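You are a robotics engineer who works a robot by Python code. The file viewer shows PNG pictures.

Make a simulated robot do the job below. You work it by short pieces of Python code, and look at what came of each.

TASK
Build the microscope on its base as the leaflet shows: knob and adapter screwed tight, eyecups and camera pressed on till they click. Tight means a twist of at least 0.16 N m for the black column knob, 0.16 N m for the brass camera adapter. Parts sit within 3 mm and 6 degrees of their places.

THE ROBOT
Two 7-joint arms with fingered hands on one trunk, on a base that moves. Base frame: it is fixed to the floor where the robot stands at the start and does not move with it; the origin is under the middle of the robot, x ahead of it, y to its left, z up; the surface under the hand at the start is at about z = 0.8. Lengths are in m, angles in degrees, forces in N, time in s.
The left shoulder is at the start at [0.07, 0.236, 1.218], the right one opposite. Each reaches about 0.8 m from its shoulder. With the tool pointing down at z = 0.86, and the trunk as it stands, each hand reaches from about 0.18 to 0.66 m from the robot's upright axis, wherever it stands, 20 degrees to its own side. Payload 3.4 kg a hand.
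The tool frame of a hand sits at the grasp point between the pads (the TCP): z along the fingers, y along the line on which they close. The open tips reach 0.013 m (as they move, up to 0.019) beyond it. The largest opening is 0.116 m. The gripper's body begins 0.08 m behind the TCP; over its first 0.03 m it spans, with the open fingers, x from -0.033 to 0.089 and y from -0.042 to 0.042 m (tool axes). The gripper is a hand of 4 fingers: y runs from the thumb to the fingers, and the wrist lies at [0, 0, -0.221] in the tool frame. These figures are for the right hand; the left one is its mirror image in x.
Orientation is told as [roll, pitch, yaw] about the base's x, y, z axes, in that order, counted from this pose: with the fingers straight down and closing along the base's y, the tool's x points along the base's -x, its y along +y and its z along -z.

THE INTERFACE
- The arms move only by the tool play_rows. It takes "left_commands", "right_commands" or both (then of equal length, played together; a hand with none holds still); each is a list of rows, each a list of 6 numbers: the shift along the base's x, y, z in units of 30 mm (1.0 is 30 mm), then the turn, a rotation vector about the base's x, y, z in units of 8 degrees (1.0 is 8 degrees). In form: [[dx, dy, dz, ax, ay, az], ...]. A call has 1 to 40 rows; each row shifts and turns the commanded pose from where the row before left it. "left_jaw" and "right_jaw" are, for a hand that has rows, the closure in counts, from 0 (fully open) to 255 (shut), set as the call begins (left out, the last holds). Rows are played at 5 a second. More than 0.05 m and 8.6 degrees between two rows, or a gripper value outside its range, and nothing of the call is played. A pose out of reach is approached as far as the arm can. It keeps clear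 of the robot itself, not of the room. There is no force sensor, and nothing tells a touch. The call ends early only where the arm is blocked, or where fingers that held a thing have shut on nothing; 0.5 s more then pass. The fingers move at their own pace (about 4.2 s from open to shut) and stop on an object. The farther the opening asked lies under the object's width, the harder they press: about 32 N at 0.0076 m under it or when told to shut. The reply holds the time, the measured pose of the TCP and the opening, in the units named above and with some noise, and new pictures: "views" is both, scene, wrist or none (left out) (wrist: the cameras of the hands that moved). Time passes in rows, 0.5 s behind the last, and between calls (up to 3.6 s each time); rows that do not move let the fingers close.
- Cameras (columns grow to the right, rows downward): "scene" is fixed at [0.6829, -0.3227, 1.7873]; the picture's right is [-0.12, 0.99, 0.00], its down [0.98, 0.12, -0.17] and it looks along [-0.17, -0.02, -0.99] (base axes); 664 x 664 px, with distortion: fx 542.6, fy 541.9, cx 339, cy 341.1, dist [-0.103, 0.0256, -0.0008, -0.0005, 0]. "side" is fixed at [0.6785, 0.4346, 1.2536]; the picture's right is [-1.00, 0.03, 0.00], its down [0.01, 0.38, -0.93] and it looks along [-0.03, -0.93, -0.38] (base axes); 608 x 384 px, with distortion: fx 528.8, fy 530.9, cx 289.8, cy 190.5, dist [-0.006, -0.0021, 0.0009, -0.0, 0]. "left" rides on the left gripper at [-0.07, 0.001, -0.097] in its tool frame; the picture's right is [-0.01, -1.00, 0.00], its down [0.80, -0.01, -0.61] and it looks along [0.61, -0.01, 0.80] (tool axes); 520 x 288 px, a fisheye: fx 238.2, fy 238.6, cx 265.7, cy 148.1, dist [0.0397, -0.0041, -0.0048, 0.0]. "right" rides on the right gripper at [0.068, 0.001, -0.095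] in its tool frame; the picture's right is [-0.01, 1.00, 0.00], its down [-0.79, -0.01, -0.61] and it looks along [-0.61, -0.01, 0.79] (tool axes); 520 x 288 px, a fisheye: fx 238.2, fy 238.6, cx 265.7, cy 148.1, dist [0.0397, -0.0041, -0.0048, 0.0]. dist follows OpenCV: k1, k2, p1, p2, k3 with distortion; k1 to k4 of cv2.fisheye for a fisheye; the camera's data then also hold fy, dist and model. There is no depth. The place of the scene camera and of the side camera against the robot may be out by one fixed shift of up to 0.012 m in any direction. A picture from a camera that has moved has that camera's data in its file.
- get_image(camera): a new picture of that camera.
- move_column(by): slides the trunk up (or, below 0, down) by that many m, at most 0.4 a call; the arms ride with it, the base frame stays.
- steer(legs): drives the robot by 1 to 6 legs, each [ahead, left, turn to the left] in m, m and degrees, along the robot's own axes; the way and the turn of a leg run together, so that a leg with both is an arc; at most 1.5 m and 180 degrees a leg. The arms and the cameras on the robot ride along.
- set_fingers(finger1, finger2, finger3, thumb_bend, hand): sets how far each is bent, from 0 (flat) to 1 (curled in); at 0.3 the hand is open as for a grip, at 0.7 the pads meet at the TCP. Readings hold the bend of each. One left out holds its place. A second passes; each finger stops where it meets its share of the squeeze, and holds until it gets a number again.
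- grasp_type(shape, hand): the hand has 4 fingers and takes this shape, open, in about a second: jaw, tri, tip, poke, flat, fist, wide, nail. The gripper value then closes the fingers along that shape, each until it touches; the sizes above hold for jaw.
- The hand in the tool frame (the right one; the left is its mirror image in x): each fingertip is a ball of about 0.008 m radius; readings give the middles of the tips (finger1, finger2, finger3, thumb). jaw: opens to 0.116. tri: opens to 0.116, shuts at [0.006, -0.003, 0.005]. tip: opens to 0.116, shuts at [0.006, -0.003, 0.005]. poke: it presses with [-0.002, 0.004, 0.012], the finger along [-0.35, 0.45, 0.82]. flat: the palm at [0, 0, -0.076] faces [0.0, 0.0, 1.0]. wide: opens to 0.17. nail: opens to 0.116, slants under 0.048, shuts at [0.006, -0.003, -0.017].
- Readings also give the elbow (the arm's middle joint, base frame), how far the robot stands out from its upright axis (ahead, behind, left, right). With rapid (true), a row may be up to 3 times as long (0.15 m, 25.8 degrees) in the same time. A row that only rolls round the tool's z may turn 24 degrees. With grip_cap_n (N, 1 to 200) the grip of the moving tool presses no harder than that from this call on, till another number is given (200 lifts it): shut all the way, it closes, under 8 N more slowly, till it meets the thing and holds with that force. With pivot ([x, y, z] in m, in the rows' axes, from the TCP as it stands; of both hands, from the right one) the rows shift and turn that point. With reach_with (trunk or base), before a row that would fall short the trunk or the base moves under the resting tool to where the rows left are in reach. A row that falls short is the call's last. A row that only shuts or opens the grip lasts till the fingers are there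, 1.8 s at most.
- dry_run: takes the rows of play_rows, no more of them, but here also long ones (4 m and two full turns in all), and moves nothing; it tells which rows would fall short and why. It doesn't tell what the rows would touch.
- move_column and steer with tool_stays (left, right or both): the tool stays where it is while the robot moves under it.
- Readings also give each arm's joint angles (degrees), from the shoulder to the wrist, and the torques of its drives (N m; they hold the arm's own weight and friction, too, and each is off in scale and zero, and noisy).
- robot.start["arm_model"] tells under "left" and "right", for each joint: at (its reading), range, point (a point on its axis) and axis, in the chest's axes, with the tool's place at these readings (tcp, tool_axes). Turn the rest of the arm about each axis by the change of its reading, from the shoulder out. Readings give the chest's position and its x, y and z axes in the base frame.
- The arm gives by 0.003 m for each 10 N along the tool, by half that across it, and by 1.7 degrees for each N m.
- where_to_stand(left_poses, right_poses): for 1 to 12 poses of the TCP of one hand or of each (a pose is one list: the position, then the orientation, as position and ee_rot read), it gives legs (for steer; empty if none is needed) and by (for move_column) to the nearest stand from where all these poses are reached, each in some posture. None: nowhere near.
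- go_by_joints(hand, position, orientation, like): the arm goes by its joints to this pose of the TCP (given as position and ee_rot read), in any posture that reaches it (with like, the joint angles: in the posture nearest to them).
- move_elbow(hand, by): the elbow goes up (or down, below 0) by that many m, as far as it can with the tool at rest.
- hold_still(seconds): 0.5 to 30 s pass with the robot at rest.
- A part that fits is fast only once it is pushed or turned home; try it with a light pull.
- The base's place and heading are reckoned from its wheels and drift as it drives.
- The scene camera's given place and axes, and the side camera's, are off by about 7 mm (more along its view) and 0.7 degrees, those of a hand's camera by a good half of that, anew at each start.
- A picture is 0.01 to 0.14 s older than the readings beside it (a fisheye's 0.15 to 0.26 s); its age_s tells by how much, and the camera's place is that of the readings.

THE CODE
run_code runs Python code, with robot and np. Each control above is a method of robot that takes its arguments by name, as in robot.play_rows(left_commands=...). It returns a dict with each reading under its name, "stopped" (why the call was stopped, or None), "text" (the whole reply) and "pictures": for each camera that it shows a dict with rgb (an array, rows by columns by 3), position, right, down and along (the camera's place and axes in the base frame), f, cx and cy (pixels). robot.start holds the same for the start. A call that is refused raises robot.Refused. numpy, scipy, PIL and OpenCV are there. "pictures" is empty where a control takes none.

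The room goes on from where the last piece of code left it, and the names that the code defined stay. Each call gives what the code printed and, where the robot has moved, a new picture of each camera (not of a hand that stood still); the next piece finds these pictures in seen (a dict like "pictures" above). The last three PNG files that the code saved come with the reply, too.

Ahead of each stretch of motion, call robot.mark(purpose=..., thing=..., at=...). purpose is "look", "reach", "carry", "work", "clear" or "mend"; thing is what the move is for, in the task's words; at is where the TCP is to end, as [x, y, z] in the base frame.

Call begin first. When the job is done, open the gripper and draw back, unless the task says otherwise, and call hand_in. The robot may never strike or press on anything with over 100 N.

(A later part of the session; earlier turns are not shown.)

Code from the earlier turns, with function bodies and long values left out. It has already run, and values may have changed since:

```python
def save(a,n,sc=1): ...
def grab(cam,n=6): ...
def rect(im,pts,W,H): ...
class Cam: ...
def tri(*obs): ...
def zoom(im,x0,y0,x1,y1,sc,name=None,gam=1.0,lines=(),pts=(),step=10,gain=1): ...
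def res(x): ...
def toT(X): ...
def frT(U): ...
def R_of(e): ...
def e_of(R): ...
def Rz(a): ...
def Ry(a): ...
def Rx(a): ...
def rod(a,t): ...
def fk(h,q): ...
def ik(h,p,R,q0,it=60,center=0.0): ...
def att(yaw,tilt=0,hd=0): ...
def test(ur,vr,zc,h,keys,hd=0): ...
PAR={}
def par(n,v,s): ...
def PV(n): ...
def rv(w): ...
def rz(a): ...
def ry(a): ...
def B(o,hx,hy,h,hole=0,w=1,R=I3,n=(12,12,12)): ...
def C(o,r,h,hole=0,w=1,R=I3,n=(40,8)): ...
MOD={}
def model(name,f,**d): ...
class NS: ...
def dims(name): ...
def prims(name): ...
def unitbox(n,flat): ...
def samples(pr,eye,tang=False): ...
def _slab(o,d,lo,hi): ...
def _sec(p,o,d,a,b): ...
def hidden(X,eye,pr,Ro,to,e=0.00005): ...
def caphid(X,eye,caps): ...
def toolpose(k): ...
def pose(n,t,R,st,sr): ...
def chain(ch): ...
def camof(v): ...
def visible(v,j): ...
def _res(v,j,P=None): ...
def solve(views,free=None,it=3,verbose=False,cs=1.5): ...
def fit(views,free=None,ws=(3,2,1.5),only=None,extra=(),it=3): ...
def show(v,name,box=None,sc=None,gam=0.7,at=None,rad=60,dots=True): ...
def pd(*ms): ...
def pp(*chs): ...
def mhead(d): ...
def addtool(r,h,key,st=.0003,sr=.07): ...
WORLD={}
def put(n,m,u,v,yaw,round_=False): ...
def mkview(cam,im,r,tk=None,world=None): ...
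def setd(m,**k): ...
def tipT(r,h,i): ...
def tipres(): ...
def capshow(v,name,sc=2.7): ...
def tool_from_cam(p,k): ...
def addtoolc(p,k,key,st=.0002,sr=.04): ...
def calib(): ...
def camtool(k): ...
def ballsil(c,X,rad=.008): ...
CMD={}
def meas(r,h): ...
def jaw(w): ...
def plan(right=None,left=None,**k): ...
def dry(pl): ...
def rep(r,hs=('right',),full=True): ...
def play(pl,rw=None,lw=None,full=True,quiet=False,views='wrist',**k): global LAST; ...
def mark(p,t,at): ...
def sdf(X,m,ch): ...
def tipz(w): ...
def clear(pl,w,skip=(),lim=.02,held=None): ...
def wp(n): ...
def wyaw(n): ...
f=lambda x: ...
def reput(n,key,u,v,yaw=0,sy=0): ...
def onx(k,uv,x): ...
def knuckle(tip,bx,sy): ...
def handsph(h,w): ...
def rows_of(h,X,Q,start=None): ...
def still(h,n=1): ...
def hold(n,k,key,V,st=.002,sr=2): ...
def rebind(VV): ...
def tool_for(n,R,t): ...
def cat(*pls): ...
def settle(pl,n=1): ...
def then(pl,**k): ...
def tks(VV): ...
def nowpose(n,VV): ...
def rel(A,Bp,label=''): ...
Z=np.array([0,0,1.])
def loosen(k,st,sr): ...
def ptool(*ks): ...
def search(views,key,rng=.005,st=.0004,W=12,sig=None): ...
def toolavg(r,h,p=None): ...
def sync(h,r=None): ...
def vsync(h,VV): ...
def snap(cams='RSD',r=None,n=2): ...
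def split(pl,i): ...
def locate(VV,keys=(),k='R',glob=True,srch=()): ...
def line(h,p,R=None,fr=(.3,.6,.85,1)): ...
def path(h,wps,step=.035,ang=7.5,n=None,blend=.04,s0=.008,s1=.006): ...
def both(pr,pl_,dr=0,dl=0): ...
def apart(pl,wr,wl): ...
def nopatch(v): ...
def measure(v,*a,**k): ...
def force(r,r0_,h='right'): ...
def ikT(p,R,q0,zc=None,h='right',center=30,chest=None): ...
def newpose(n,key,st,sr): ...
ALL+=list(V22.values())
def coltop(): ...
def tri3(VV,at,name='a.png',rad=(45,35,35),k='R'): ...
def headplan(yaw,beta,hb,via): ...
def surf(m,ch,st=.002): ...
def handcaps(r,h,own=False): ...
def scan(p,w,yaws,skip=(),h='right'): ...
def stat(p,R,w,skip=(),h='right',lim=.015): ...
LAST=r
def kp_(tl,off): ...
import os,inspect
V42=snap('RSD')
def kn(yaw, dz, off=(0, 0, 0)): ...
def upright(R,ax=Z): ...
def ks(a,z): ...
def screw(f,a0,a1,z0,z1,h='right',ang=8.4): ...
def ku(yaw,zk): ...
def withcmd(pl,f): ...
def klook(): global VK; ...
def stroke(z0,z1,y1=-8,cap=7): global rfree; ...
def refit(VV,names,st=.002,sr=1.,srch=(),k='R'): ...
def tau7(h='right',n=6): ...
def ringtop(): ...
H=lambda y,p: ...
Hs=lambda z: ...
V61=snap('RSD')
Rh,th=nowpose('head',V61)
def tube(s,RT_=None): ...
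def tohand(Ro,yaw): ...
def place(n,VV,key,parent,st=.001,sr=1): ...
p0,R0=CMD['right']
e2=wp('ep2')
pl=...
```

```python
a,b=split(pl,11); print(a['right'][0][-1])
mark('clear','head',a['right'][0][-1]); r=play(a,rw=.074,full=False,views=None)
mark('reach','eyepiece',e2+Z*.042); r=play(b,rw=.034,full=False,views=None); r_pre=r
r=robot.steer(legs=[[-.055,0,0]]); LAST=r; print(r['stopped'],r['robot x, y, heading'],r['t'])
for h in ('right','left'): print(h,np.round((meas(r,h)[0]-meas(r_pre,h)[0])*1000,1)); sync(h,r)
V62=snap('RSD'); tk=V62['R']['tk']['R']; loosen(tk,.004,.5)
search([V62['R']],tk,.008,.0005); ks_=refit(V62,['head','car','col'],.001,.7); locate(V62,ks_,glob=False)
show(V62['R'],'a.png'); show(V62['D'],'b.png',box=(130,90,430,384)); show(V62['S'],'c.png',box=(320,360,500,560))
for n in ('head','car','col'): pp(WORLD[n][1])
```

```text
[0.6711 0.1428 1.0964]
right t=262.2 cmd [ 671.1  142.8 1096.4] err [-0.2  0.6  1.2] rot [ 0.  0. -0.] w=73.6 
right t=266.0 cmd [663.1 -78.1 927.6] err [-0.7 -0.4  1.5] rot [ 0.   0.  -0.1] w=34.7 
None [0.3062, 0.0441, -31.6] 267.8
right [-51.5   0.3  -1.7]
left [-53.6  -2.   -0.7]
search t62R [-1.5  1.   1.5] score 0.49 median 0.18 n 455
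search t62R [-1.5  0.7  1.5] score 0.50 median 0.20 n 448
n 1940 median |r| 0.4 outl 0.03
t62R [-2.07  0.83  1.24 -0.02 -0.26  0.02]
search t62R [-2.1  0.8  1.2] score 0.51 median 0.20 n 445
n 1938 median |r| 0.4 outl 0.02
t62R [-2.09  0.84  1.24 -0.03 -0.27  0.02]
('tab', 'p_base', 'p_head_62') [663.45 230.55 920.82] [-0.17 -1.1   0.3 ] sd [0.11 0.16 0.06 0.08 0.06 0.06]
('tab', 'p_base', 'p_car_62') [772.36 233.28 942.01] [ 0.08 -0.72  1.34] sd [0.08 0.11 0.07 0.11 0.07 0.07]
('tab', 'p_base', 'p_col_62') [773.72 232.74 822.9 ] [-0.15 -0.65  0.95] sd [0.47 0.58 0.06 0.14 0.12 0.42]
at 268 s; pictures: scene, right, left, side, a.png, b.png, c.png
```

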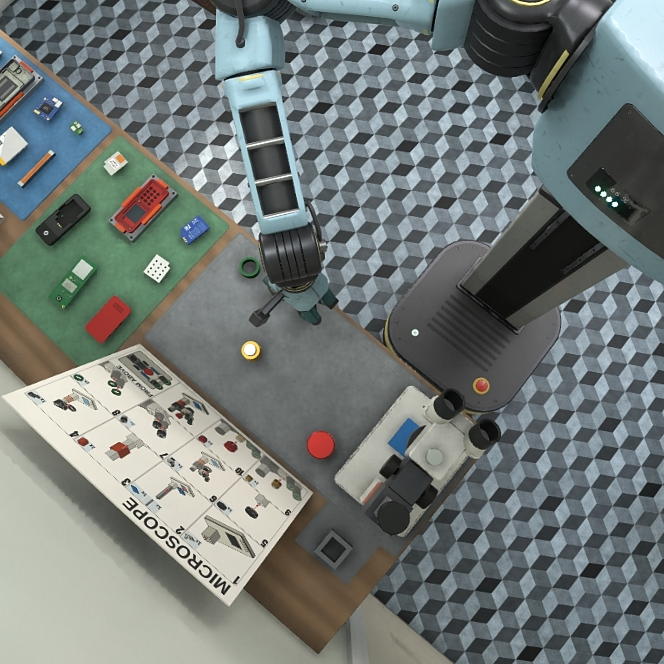

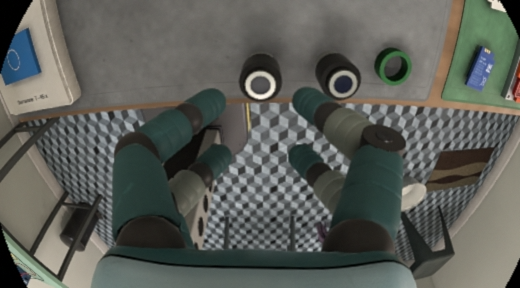

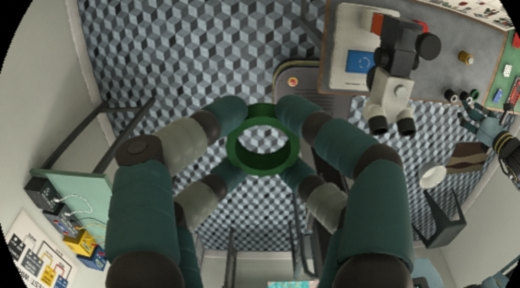

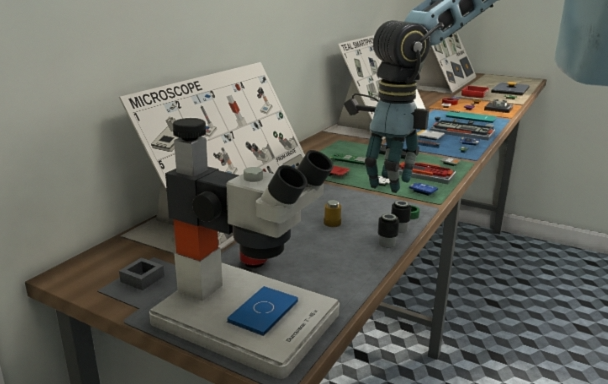

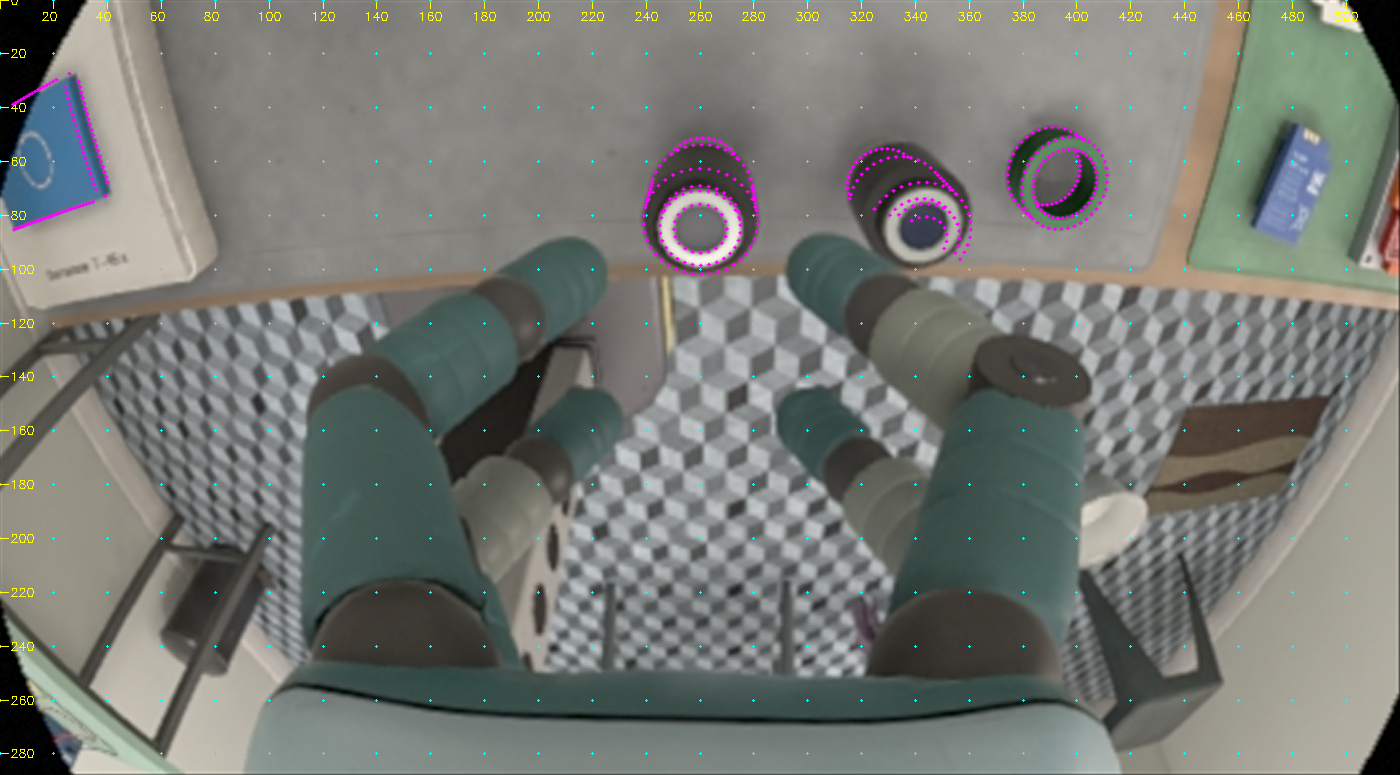

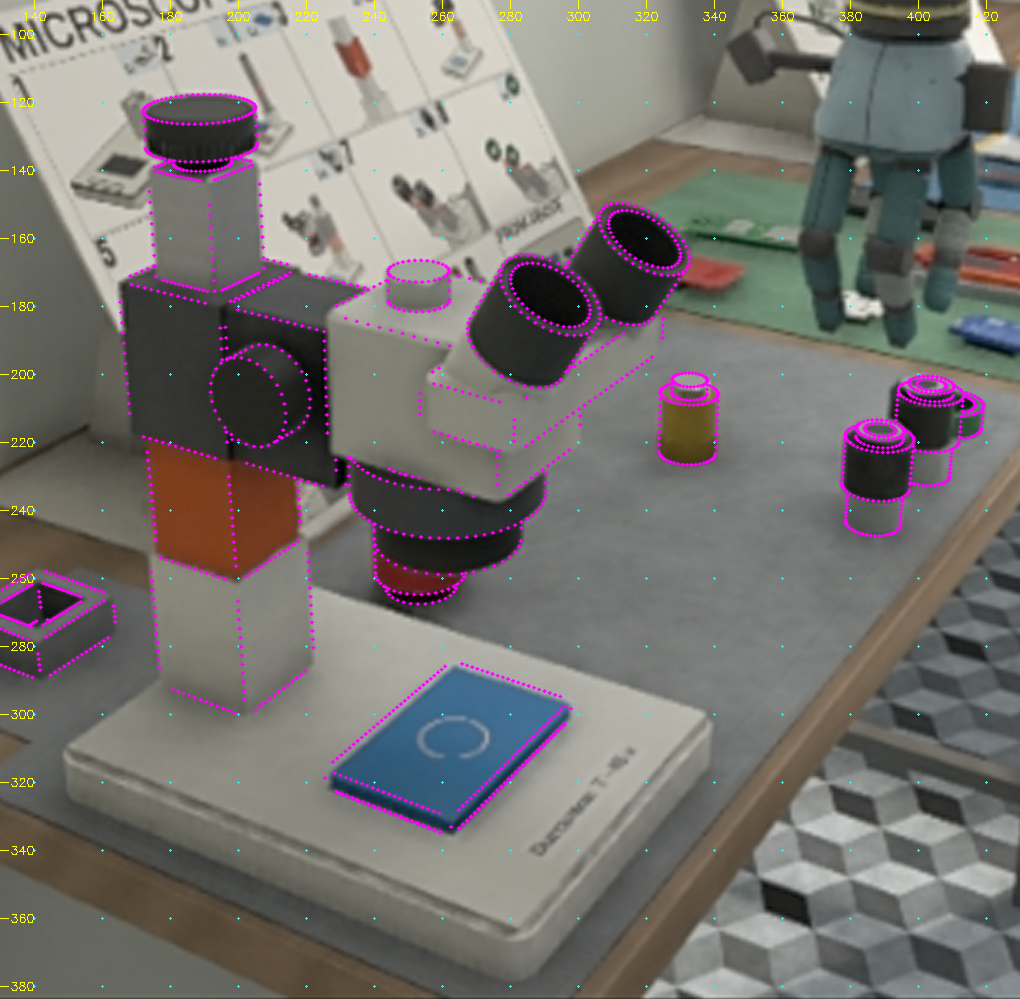

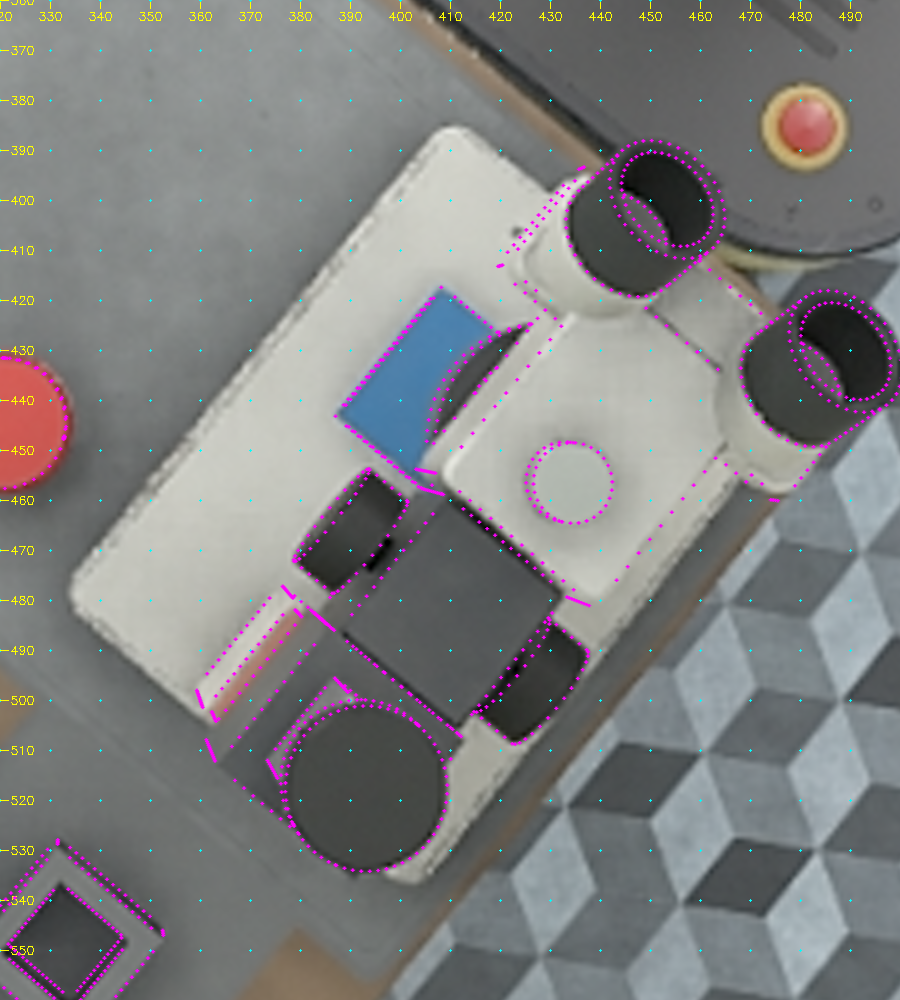

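```python
pp(WORLD['plate'][1],WORLD['ep1'][1])
ks_=refit(V62,['plate','ep1'],.002,.5,srch=['plate','ep1']); 
k=WORLD['ep1'][1][-1]; PAR[k]['s'][2:]=0; PAR[k]['v'][2:]=PAR[k]['m'][2:]
locate(V62,ks_,glob=True)
pp(WORLD['plate'][1],WORLD['ep1'][1],WORLD['ep2'][1],WORLD['head'][1]); pd('plate','base','ep','head')
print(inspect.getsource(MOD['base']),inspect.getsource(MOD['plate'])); rel(chain(WORLD['plate'][1]),chain(WORLD['base'][1]))
save(np.hstack([show(V62['D'],None,box=(370,195,425,252),sc=12,dots=False,gam=.5)[:680],show(V62['R'],None,box=(230,45,290,105),sc=12,dots=False,gam=.45)[:680]]),'a.png')
show(V62['D'],'b.png',box=(210,270,320,350)); show(V42['R'],'c.png',box=(210,0,345,100),dots=False,gam=.45)
```

```text
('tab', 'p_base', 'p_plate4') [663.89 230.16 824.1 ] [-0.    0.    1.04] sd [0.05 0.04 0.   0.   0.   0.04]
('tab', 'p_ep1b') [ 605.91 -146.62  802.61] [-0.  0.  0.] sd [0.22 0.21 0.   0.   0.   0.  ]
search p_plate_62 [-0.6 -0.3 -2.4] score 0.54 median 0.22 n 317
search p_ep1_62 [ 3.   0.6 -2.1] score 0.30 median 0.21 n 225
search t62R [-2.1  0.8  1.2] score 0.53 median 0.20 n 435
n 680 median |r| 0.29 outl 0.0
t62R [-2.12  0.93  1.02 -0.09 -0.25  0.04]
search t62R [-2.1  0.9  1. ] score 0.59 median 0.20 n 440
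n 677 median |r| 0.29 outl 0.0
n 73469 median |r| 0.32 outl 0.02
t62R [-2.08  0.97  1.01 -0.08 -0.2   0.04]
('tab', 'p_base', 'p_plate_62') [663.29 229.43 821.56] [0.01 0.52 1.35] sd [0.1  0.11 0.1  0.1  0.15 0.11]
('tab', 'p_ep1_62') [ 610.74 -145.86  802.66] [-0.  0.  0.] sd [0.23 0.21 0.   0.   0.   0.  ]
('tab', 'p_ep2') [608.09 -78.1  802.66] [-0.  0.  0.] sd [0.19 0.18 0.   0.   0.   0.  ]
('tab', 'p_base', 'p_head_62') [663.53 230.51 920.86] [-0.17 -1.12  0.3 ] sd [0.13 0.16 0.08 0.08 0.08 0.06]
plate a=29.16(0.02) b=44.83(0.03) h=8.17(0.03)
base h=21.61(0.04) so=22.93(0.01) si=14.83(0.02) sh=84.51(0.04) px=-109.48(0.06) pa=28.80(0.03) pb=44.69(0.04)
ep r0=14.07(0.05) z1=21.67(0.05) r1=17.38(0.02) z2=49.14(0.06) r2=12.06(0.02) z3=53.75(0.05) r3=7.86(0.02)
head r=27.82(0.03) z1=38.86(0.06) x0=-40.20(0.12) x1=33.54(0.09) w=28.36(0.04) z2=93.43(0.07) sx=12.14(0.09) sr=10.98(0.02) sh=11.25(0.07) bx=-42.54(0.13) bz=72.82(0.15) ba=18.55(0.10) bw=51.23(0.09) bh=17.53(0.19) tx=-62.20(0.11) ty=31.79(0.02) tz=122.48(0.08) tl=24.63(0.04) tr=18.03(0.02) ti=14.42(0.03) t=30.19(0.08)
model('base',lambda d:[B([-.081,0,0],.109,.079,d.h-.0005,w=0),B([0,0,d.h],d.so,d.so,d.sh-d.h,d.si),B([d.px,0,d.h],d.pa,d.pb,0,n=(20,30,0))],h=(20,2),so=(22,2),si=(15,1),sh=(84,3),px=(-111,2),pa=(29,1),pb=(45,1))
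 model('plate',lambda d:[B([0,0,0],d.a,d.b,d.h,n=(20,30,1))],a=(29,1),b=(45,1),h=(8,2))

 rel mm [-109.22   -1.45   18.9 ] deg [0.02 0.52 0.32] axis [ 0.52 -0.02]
at 268 s; pictures: a.png, b.png, c.png
```

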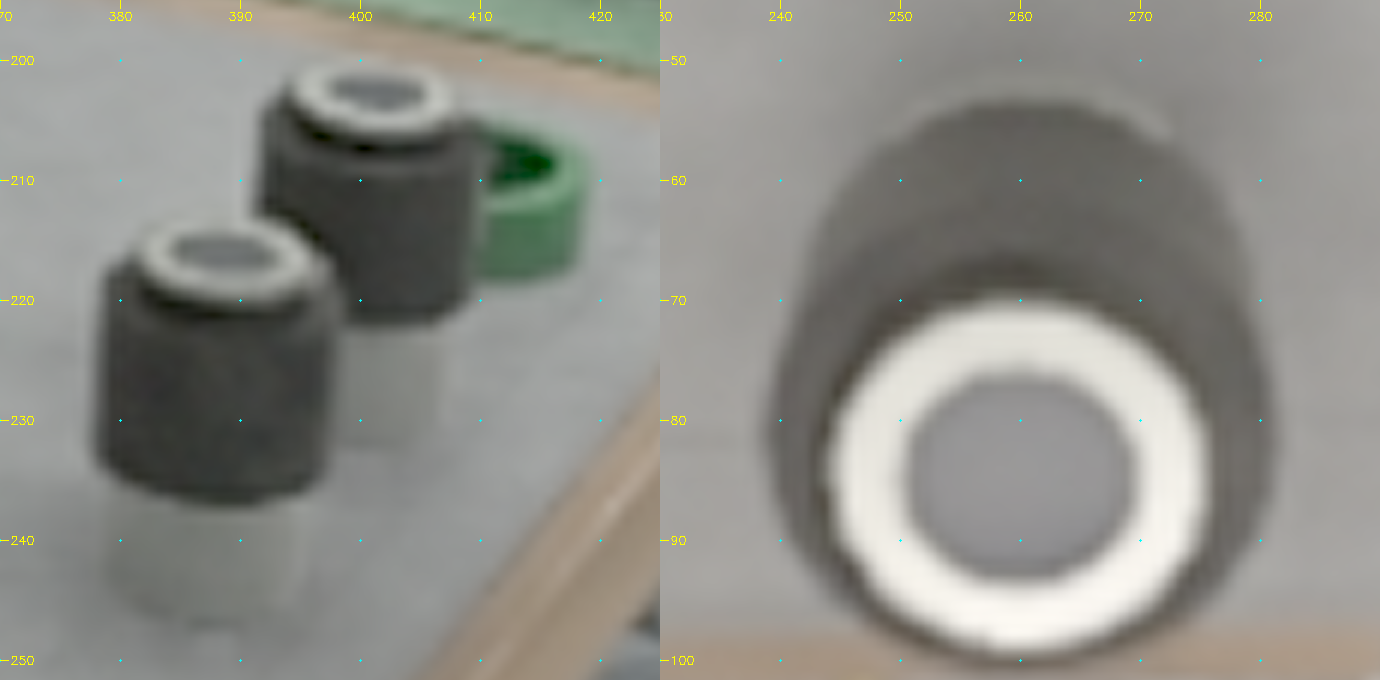

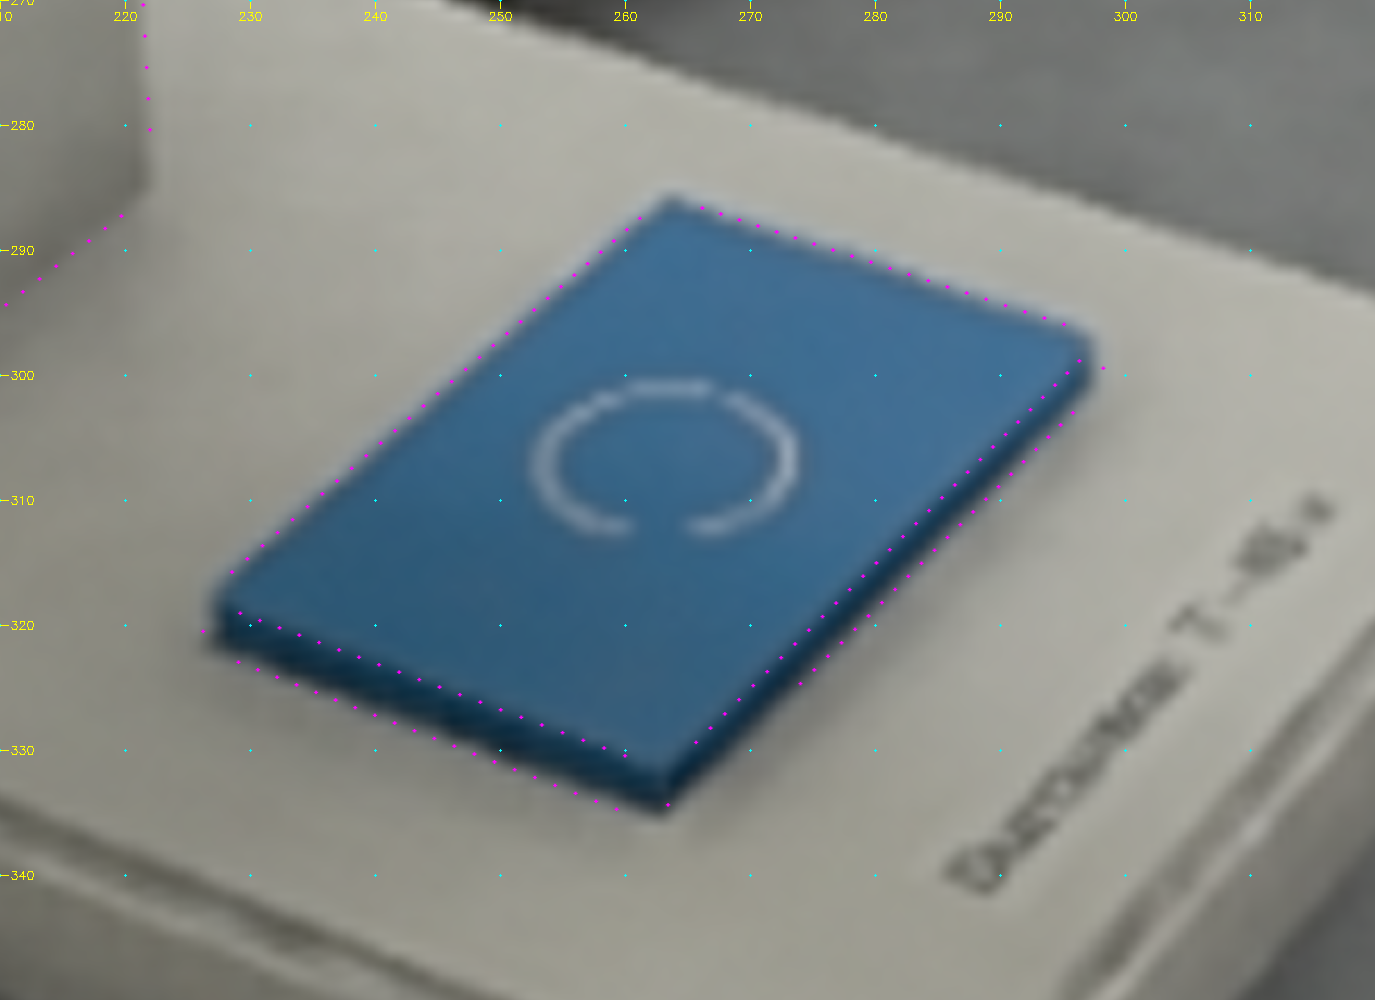

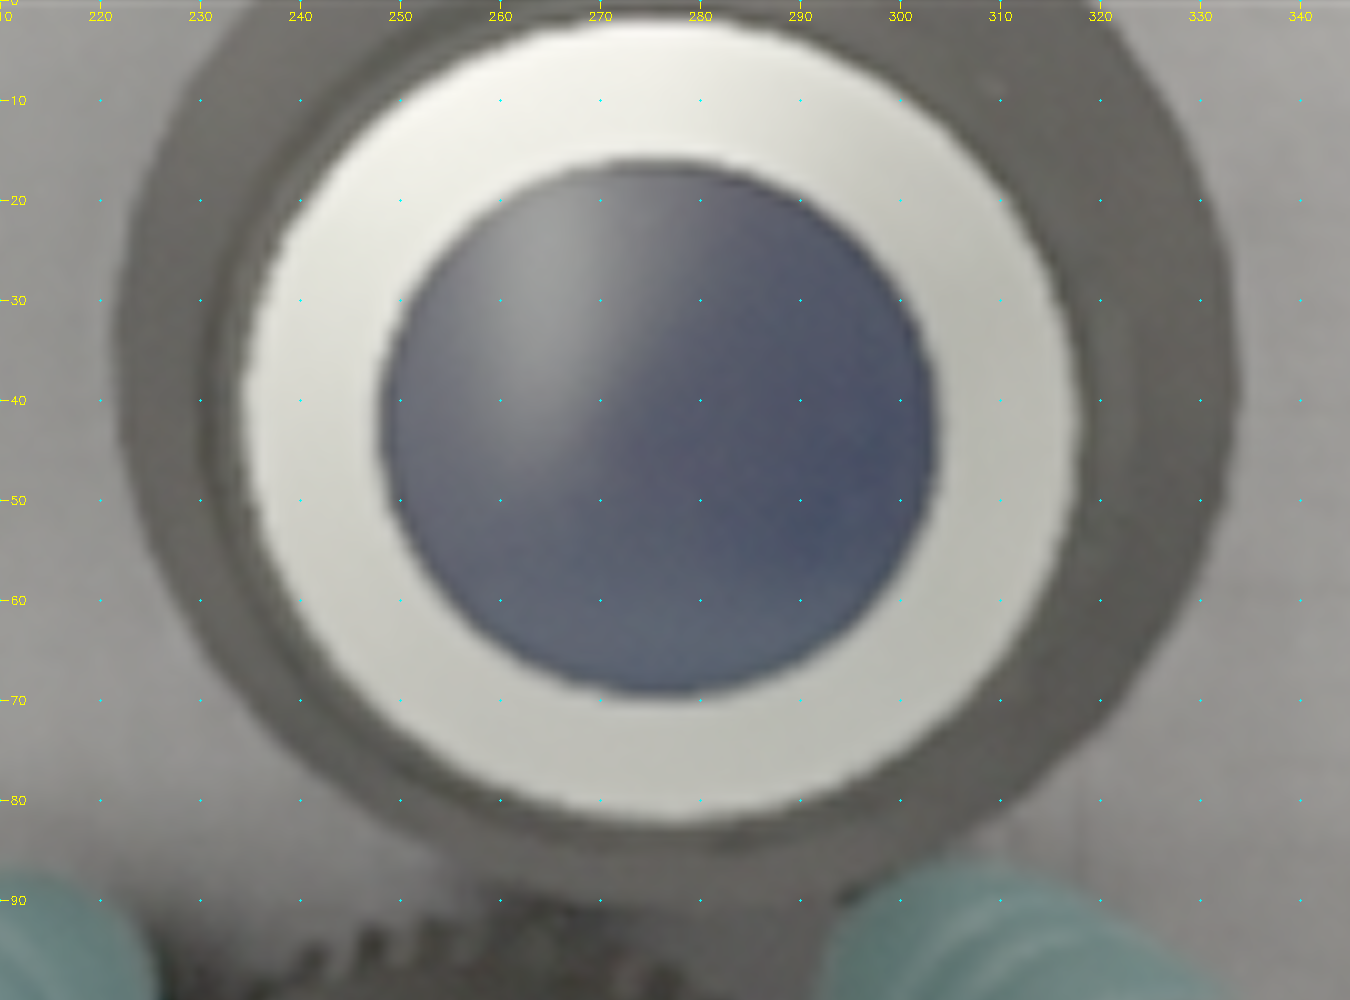

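```python
model('ep',lambda d:[C([0,0,0],d.r0,d.z1,w=.5),C([0,0,d.z1],d.r1,d.z2-d.z1,n=(48,8)),C([0,0,d.z2],d.rs,d.z3-d.z2-.0003,w=.4,n=(30,0)),C([0,0,d.z3],d.r2,0,n=(48,0)),C([0,0,d.z3+.0001],d.r3,0,n=(30,0))],r0=(13.7,.3),z1=(21.7,.3),r1=(17.38,.2),z2=(48,1),rs=(13.4,.4),r2=(12.06,.2),z3=(53.75,.3),r3=(7.86,.2))
for v in ALL:
    for j,(m,ch) in enumerate(v['objs']):
        if m=='ep': v['meas'].pop(j,None)
    if any(ch[-1]=='p_ep1b' for m,ch in v['objs']): v['objs']=[(m,('tab','p_ep1_62') if ch[-1]=='p_ep1b' else ch) for m,ch in v['objs']]
    if any(m=='ep' for m,ch in v['objs']): measure(v,1.5,only=['ep'])
solve(ALL,it=2); pd('ep'); pp(WORLD['ep1'][1],WORLD['ep2'][1])
vsync('right',V62); e2=wp('ep2')
pl=settle(plan(right=[(e2+Z*.085,att(180)),(e2+Z*.0425,att(180))],step=.016,s0=.006,s1=.003),2); clear(pl,.034)
r=play(pl); rfree=r
V63=snap('RSD'); loosen(V63['R']['tk']['R'],.002,.25); locate(V63,[],glob=False); rel(toolpose(V63['R']['tk']['R']),nowpose('ep2',V63)); tri3(V63,e2+Z*.04,rad=(80,40,40))
```

```text
ep r0=13.89(0.07) z1=21.60(0.04) r1=17.49(0.02) z2=47.68(0.07) rs=12.98(0.08) r2=12.15(0.03) z3=53.70(0.05) r3=7.86(0.02)
('tab', 'p_ep1_62') [ 610.56 -145.96  802.64] [-0.  0.  0.] sd [0.22 0.2  0.   0.   0.   0.  ]
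('tab', 'p_ep2') [608.08 -78.18 802.64] [-0.  0.  0.] sd [0.19 0.18 0.   0.   0.   0.  ]
vsync [-2.69 -0.    1.13] [-0.04 -0.48  0.01]
right clear: ['ep1-mid 13.8mm@9.0', 'ep2-tip 5.9mm@6.8']
right t=270.7 cmd [608.1 -78.2 845.1] err [ 1.4 -0.7  0.8] rot [-0.1  0.2 -0.1] w=34.7 | cam err [0.95 1.31 1.08] [0.04 0.26 0.07] 
   q [72.8, 60.1, -121.0, 103.1, -113.9, 48.8, -33.7] tau [9.28, 2.26, 4.11, 1.19, -0.01, 0.04, -0.04] elbow [ 0.4625 -0.2473  1.2786] chest [0.2361 0.2065 1.3374]
   tips [[20.0, 25.3, 5.7], [-18.7, 24.7, 4.2], [-19.6, -25.2, 3.6], [18.3, -25.2, 4.0]] [0.58, 0.58, 0.58, 0.58]
search t63R [-0.   0.3 -0.6] score 0.52 median 0.15 n 337
n 311 median |r| 0.31 outl 0.0
t63R [-0.34  0.39 -1.07 -0.21 -0.15  0.27]
 rel mm [ 0.85  0.67 42.35] deg [179.76   0.4   -0.13] axis [-0.08 -0.24]
at 271 s; pictures: scene, right, side, a.png
```

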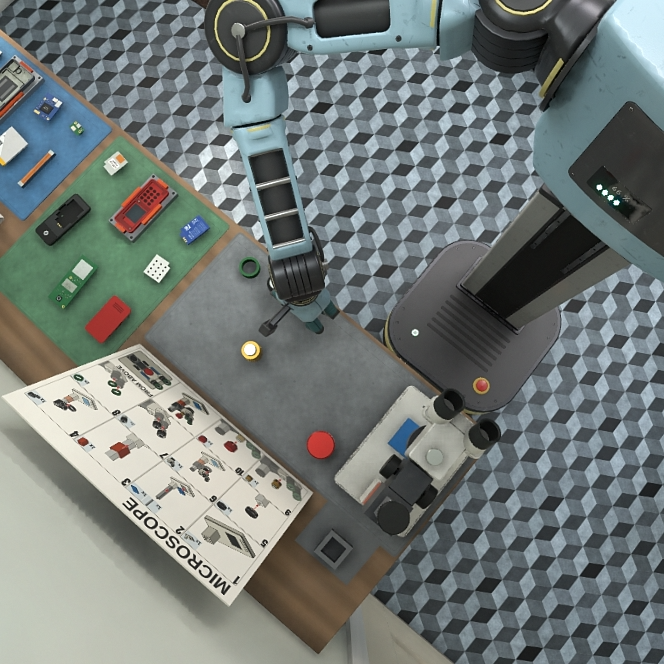

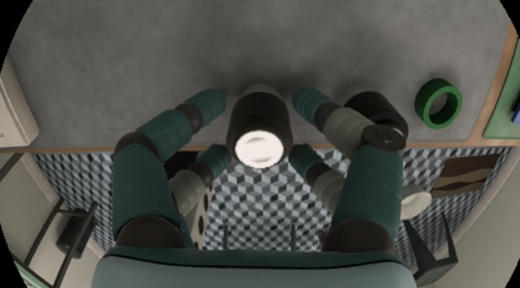

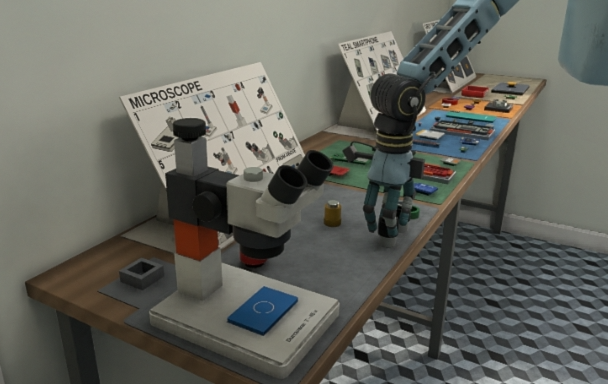

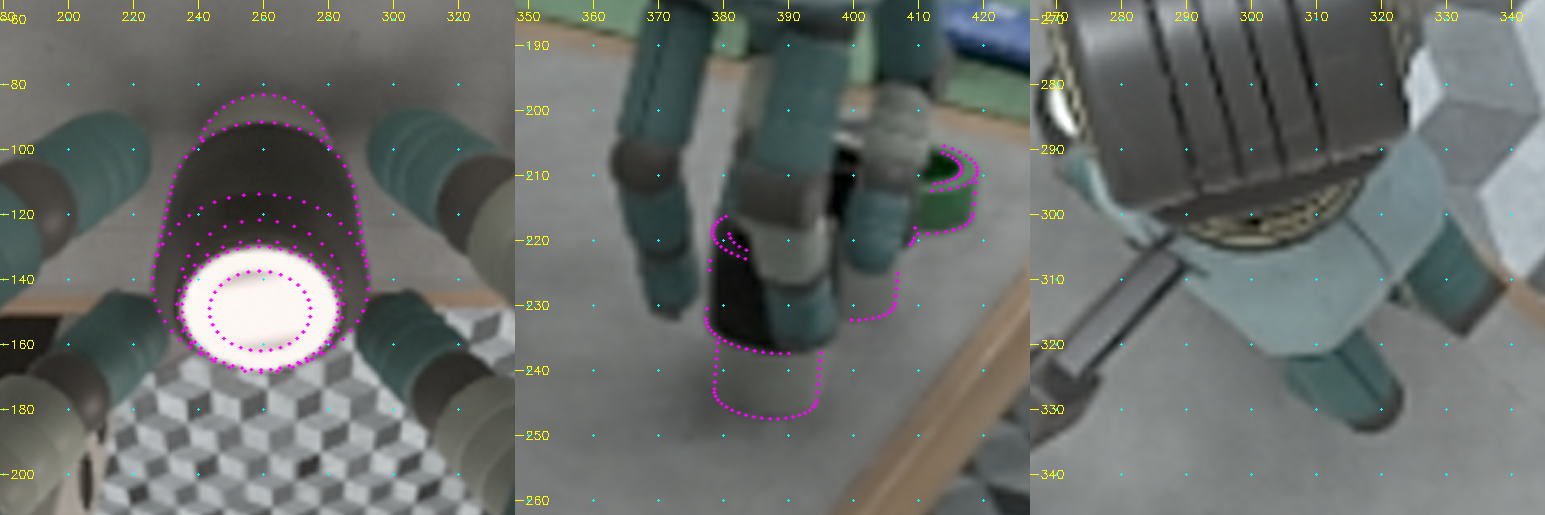

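```python
vsync('right',V63)
r=play(line('right',e2+Z*.0425,att(180),fr=(1,1,1,1,1,1)),rw=.0115,grip_cap_n=9)
V64=snap('RSD'); hold('ep2','R','g_ep2',V64['R'],.001,2); rebind(V64); locate(V64,['g_ep2'],glob=False); rel(toolpose(V64['R']['tk']['R']),nowpose('ep2',V64)); tri3(V64,e2+Z*.04,rad=(80,40,40)); print(force(r,rfree))
vsync('right',V64)
def ept(n,s,z,off=(0,0,0)):
    Ru,tu=tube(s); return tool_for(n,Ru,tu+Ru@(np.array(off)+Z*z))
p0,R0=CMD['right']
pl=plan(right=[(p0+Z*.03,R0),((.605,-.05,.97),att(180,6,0)),((.585,.08,1.11),att(180,20,0)),ept('ep2',1,.04,(.005,-.04,0)),ept('ep2',1,.022),ept('ep2',1,.008)],step=.032,s0=.006,s1=.004)
pl=settle(pl,3); clear(pl,.012); dry(pl)
```

```text
vsync [ 0.85  0.67 -0.15] [-0.24  0.08  0.26]
right t=272.5 cmd [608.1 -78.2 845.1] err [ 0.1 -0.7  1.4] rot [-0.1  0.2 -0.1] w=18.1 | cam err [-0.98 -1.32  1.1 ] [0.   0.2  0.11] 
   q [72.8, 60.4, -121.0, 103.4, -114.0, 48.8, -33.7] tau [9.04, 1.68, 4.42, 0.85, 0.01, 0.03, -0.04] elbow [ 0.4619 -0.2476  1.2798] chest [0.2363 0.2064 1.3374]
   tips [[19.0, 14.5, 4.0], [-19.3, 14.0, 3.6], [-19.4, -16.1, 3.6], [19.3, -15.1, 4.3]] [0.66, 0.66, 0.65, 0.64]
search t64R [ 0.3  0.9 -0. ] score 0.53 median 0.17 n 228
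n 337 median |r| 0.29 outl 0.0
t64R [-0.38  0.61 -0.6  -0.06 -0.14  0.27]
 rel mm [-0.61 -0.3  42.58] deg [-179.58    0.02    0.2 ] axis [-0.13  0.42]
[-0.2 -0.1  0.2]
vsync [-0.84 -0.39  0.63] [-0.11  0.06  0.27]
right clear: ['head-held 8.0mm@22.0', 'table-held 0.4mm@0.0']
25 rows right hand would fall short: row 12, 13 (row 12: joint 4 at its end (1 is at the shoulder); short by 0.019 m and 2.0 degrees; another posture of the arm reaches the last pose; with reach_with the robot looks for a place from which the rows are in reach)
right fingertips at the last pose, as now bent (base frame): [[0.63, -0.119, 1.091], [0.602, -0.101, 1.071], [0.619, -0.076, 1.072], [0.645, -0.095, 1.091]]
at 273 s; pictures: scene, right, side, a.png
```

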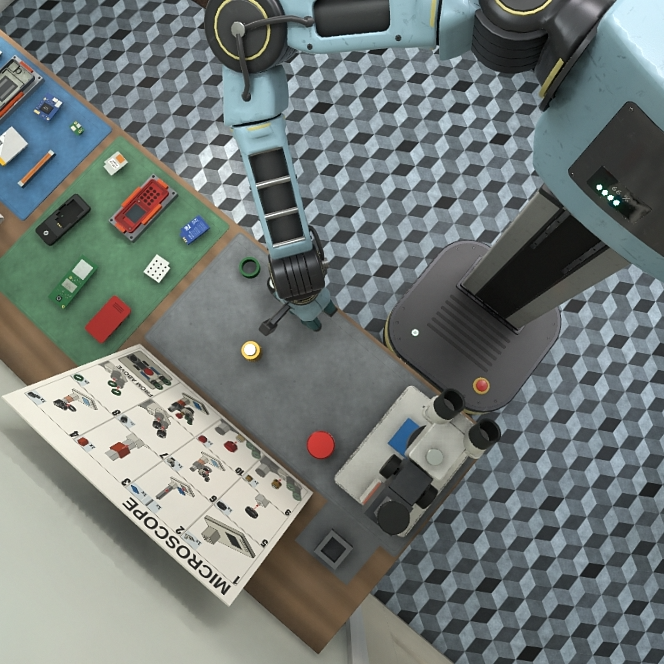

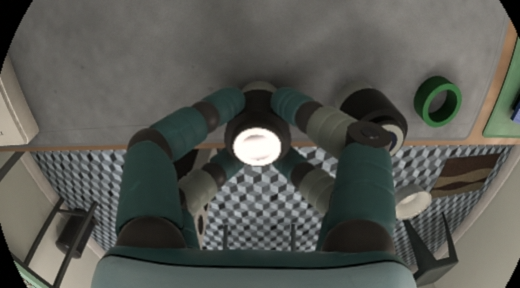

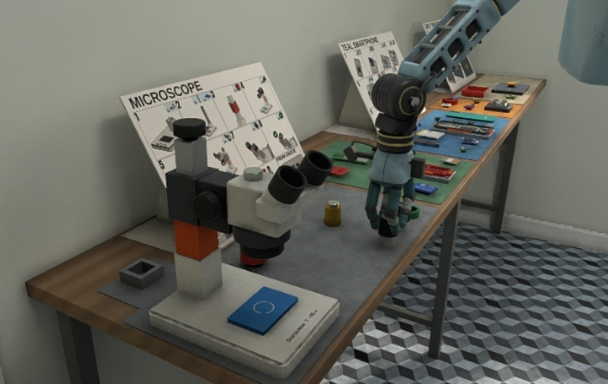

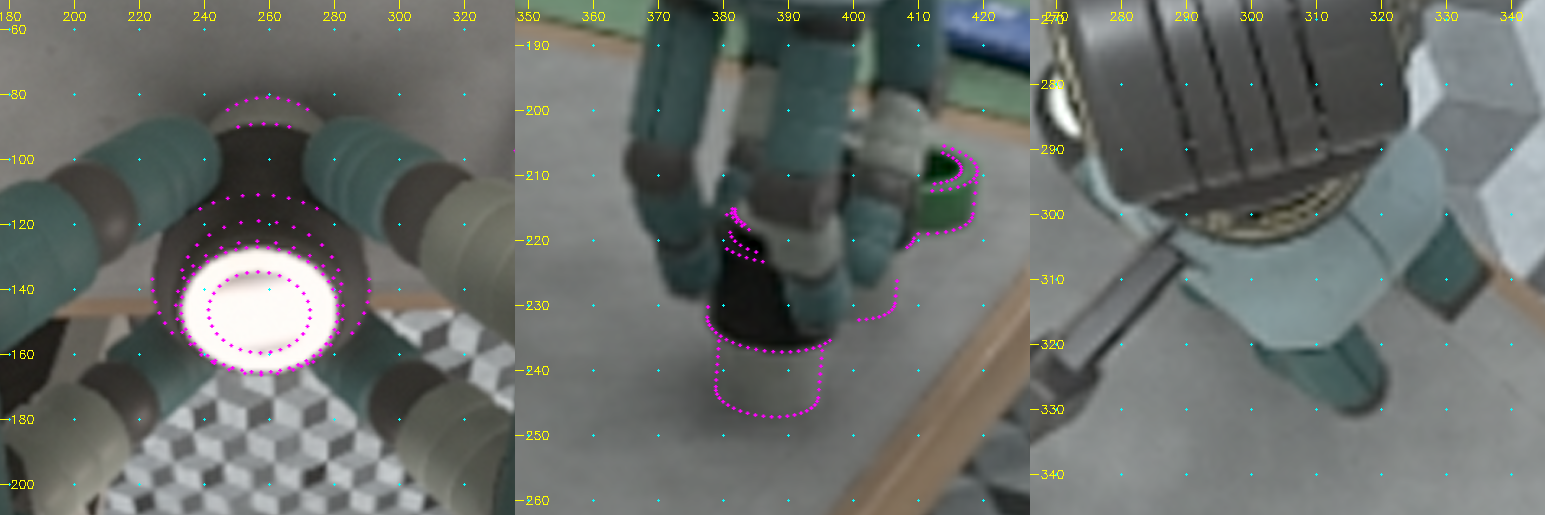

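```python
def ok(pl):
    t=robot.dry_run(**{h+'_commands':rows_of(h,*p) for h,p in pl.items()})['text']; good=t.startswith('every row'); 
    if not good: print(t)
    return good
pl=plan(right=[(p0+Z*.03,R0),((.612,-.05,.96),att(180,1,0)),((.605,.085,1.10),att(180,8,0)),((.575,.2,1.135),att(180,22,0)),ept('ep2',1,.026,(0,-.008,0)),ept('ep2',1,.008)],step=.032,s0=.006,s1=.004)
pl=settle(pl,3); clear(pl,.012)
if ok(pl):
    mark('carry','eyepiece',ept('ep2',1,-.0216)[0]); r=play(pl)
    V65=snap('RSD'); hold('ep2','R','g_ep2b',V65['R'],.001,2); rebind(V65); loosen(V65['R']['tk']['R'],.0015,.25); locate(V65,['g_ep2b'],glob=True)
    rel(nowpose('ep2',V65),tube(1)); rel(chain(('g_ep2b',)),chain(('g_ep2',))); tri3(V65,tube(1)[1]+Z*.01,rad=(80,45,40)); pd('head','ep')
```

```text
right clear: ['head-held 8.0mm@22.0', 'table-held 0.4mm@0.0']
right t=279.1 cmd [ 572.   262.1 1084.9] err [ 1.9 -2.  -0.8] rot [ 0.66  0.04 -0.19] w=17.0 | cam err [ 0.97 -0.79  0.18] [ 0.59  0.34 -0.13] 
   q [98.6, 2.7, -106.7, 123.6, -118.4, 88.7, 36.2] tau [9.46, 0.54, 5.4, -0.48, -0.52, 0.35, 0.02] elbow [ 0.5829 -0.0047  1.37  ] chest [0.2376 0.2079 1.3386]
   tips [[19.0, 14.5, 4.0], [-19.3, 14.0, 3.6], [-18.9, -15.0, 3.2], [17.4, -14.6, 4.3]] [0.67, 0.66, 0.66, 0.64]
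search t65R [-0.  -1.2 -0.6] score 0.51 median 0.27 n 796
n 1021 median |r| 0.32 outl 0.0
n 81652 median |r| 0.29 outl 0.02
t65R [ 0.05 -0.73 -0.85 -0.1  -0.16 -0.17]
 rel mm [ 0.31 -2.06  5.9 ] deg [ 0.82 -0.3  -0.55] axis [-0.3  -0.82]
 rel mm [-0.24 -0.18 -0.34] deg [ 0.57 -0.22  0.  ] axis [-0.22 -0.57]
head r=27.82(0.03) z1=38.85(0.06) x0=-40.18(0.11) x1=33.51(0.09) w=28.36(0.04) z2=93.44(0.07) sx=12.07(0.09) sr=10.98(0.02) sh=11.24(0.06) bx=-42.59(0.12) bz=72.80(0.14) ba=18.58(0.10) bw=51.26(0.09) bh=17.55(0.19) tx=-62.26(0.11) ty=31.79(0.02) tz=122.43(0.08) tl=24.59(0.03) tr=18.04(0.02) ti=14.45(0.03) t=30.11(0.08)
ep r0=13.98(0.06) z1=21.60(0.04) r1=17.53(0.02) z2=47.52(0.06) rs=12.86(0.07) r2=12.06(0.02) z3=53.67(0.04) r3=7.94(0.02)
at 279 s; pictures: scene, right, side, a.png
```

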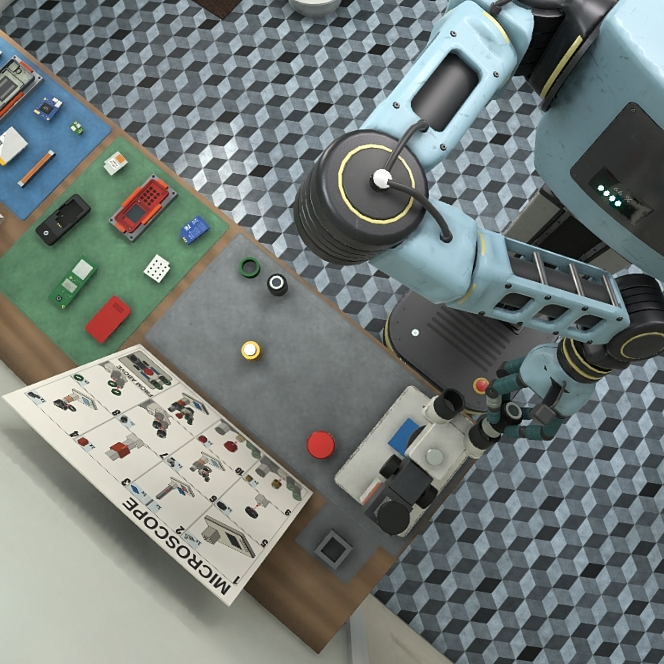

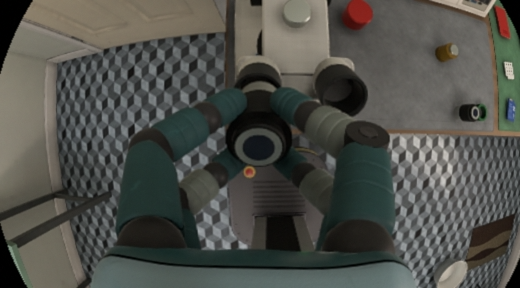

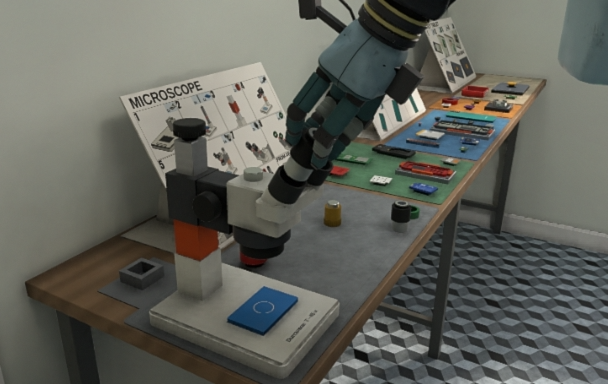

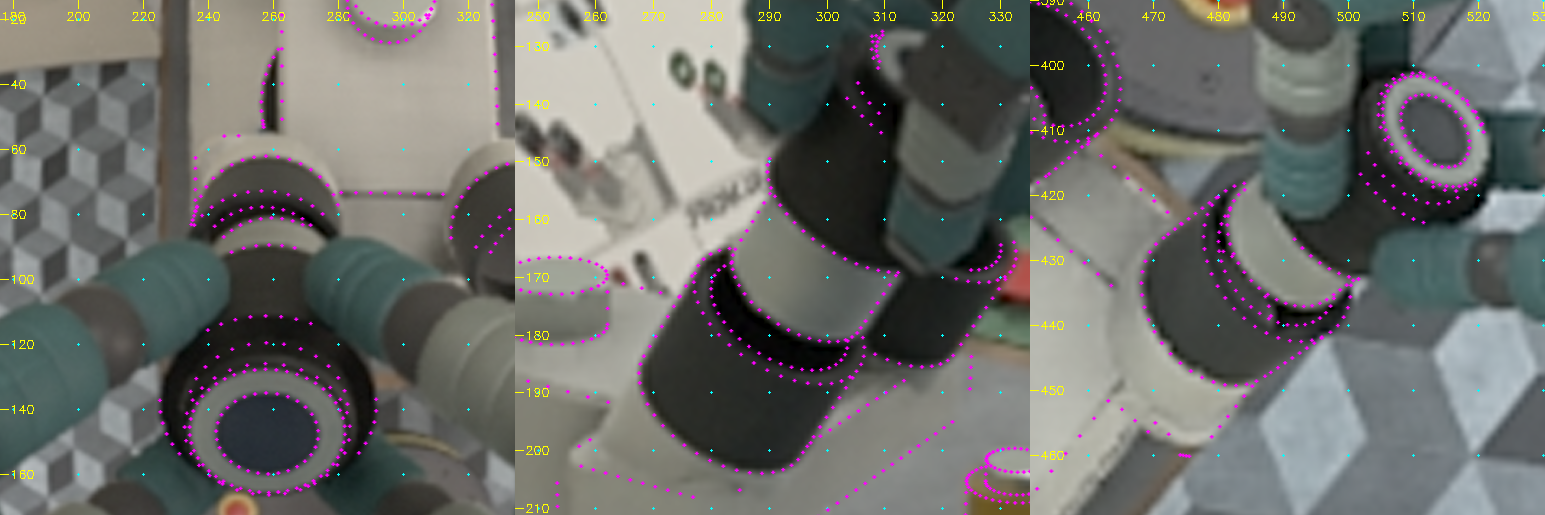

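```python
vsync('right',V65)
r=play(settle(line('right',*ept('ep2',1,.002),fr=(.6,1)),2),full=False); rref=r
V66=snap('RSD'); loosen(V66['R']['tk']['R'],.0015,.25); locate(V66,[],glob=False); Rd,td=rel(nowpose('ep2',V66),tube(1))
vsync('right',V66)
if np.hypot(*td[:2])<.001:
    r=play(settle(plan(right=[ept('ep2',1,.0005),ept('ep2',1,-.005)],step=.003,ang=1,s0=.0015,s1=.002,blend=.0005),2)); print('force',force(r,rref))
    V66=snap('RSD'); hold('ep2','R','g_ep2c',V66['R'],.001,2); rebind(V66); loosen(V66['R']['tk']['R'],.0015,.25); locate(V66,['g_ep2c'],glob=False); Rd,td=rel(nowpose('ep2',V66),tube(1))
tri3(V66,tube(1)[1]+Z*.01,rad=(80,45,40))
```

```text
vsync [ 1.47 -2.12 -1.17] [ 0.52  0.03 -0.33]
right t=280.5 cmd [ 575.4  262.6 1080.4] err [-0.7 -0.3  0.8] rot [ 0.1   0.01 -0.02] w=17.0 | cam err [-0.59 -0.32  1.33] [0.14 0.12 0.18] 
search t66R [-0.  -0.3 -0.6] score 0.52 median 0.28 n 805
n 1027 median |r| 0.31 outl 0.0
t66R [-0.02 -0.33 -1.26 -0.03 -0.18 -0.17]
 rel mm [-0.59 -0.64  2.2 ] deg [ 0.02 -0.11 -0.12] axis [-0.11 -0.02]
vsync [-0.67 -0.66 -0.18] [ 0.08 -0.11 -0.09]
right t=282.4 cmd [ 579.   262.6 1074.4] err [-0.1  1.2  1.2] rot [0.19 0.02 0.03] w=17.0 | cam err [-0.5   1.17  0.91] [0.1  0.08 0.05] 
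   q [97.7, 1.7, -107.9, 121.2, -118.9, 87.9, 35.1] tau [9.95, 0.81, 5.65, -0.67, -0.46, 0.34, -0.04] elbow [ 0.5815 -0.0015  1.369 ] chest [0.2375 0.208  1.3386]
   tips [[19.5, 12.8, 3.7], [-18.2, 14.1, 4.4], [-18.9, -15.0, 3.2], [17.4, -14.6, 4.3]] [0.67, 0.66, 0.66, 0.64]
force [-0.2 -0.   0.1]
search t67R [ 0.3 -1.5 -0.9] score 0.53 median 0.27 n 770
n 962 median |r| 0.29 outl 0.02
t67R [ 0.41 -1.33 -1.36 -0.03 -0.15 -0.13]
 rel mm [-0.04 -0.05 -5.3 ] deg [ 0.09 -0.07 -0.12] axis [-0.07 -0.09]
at 282 s; pictures: scene, right, side, a.png
```

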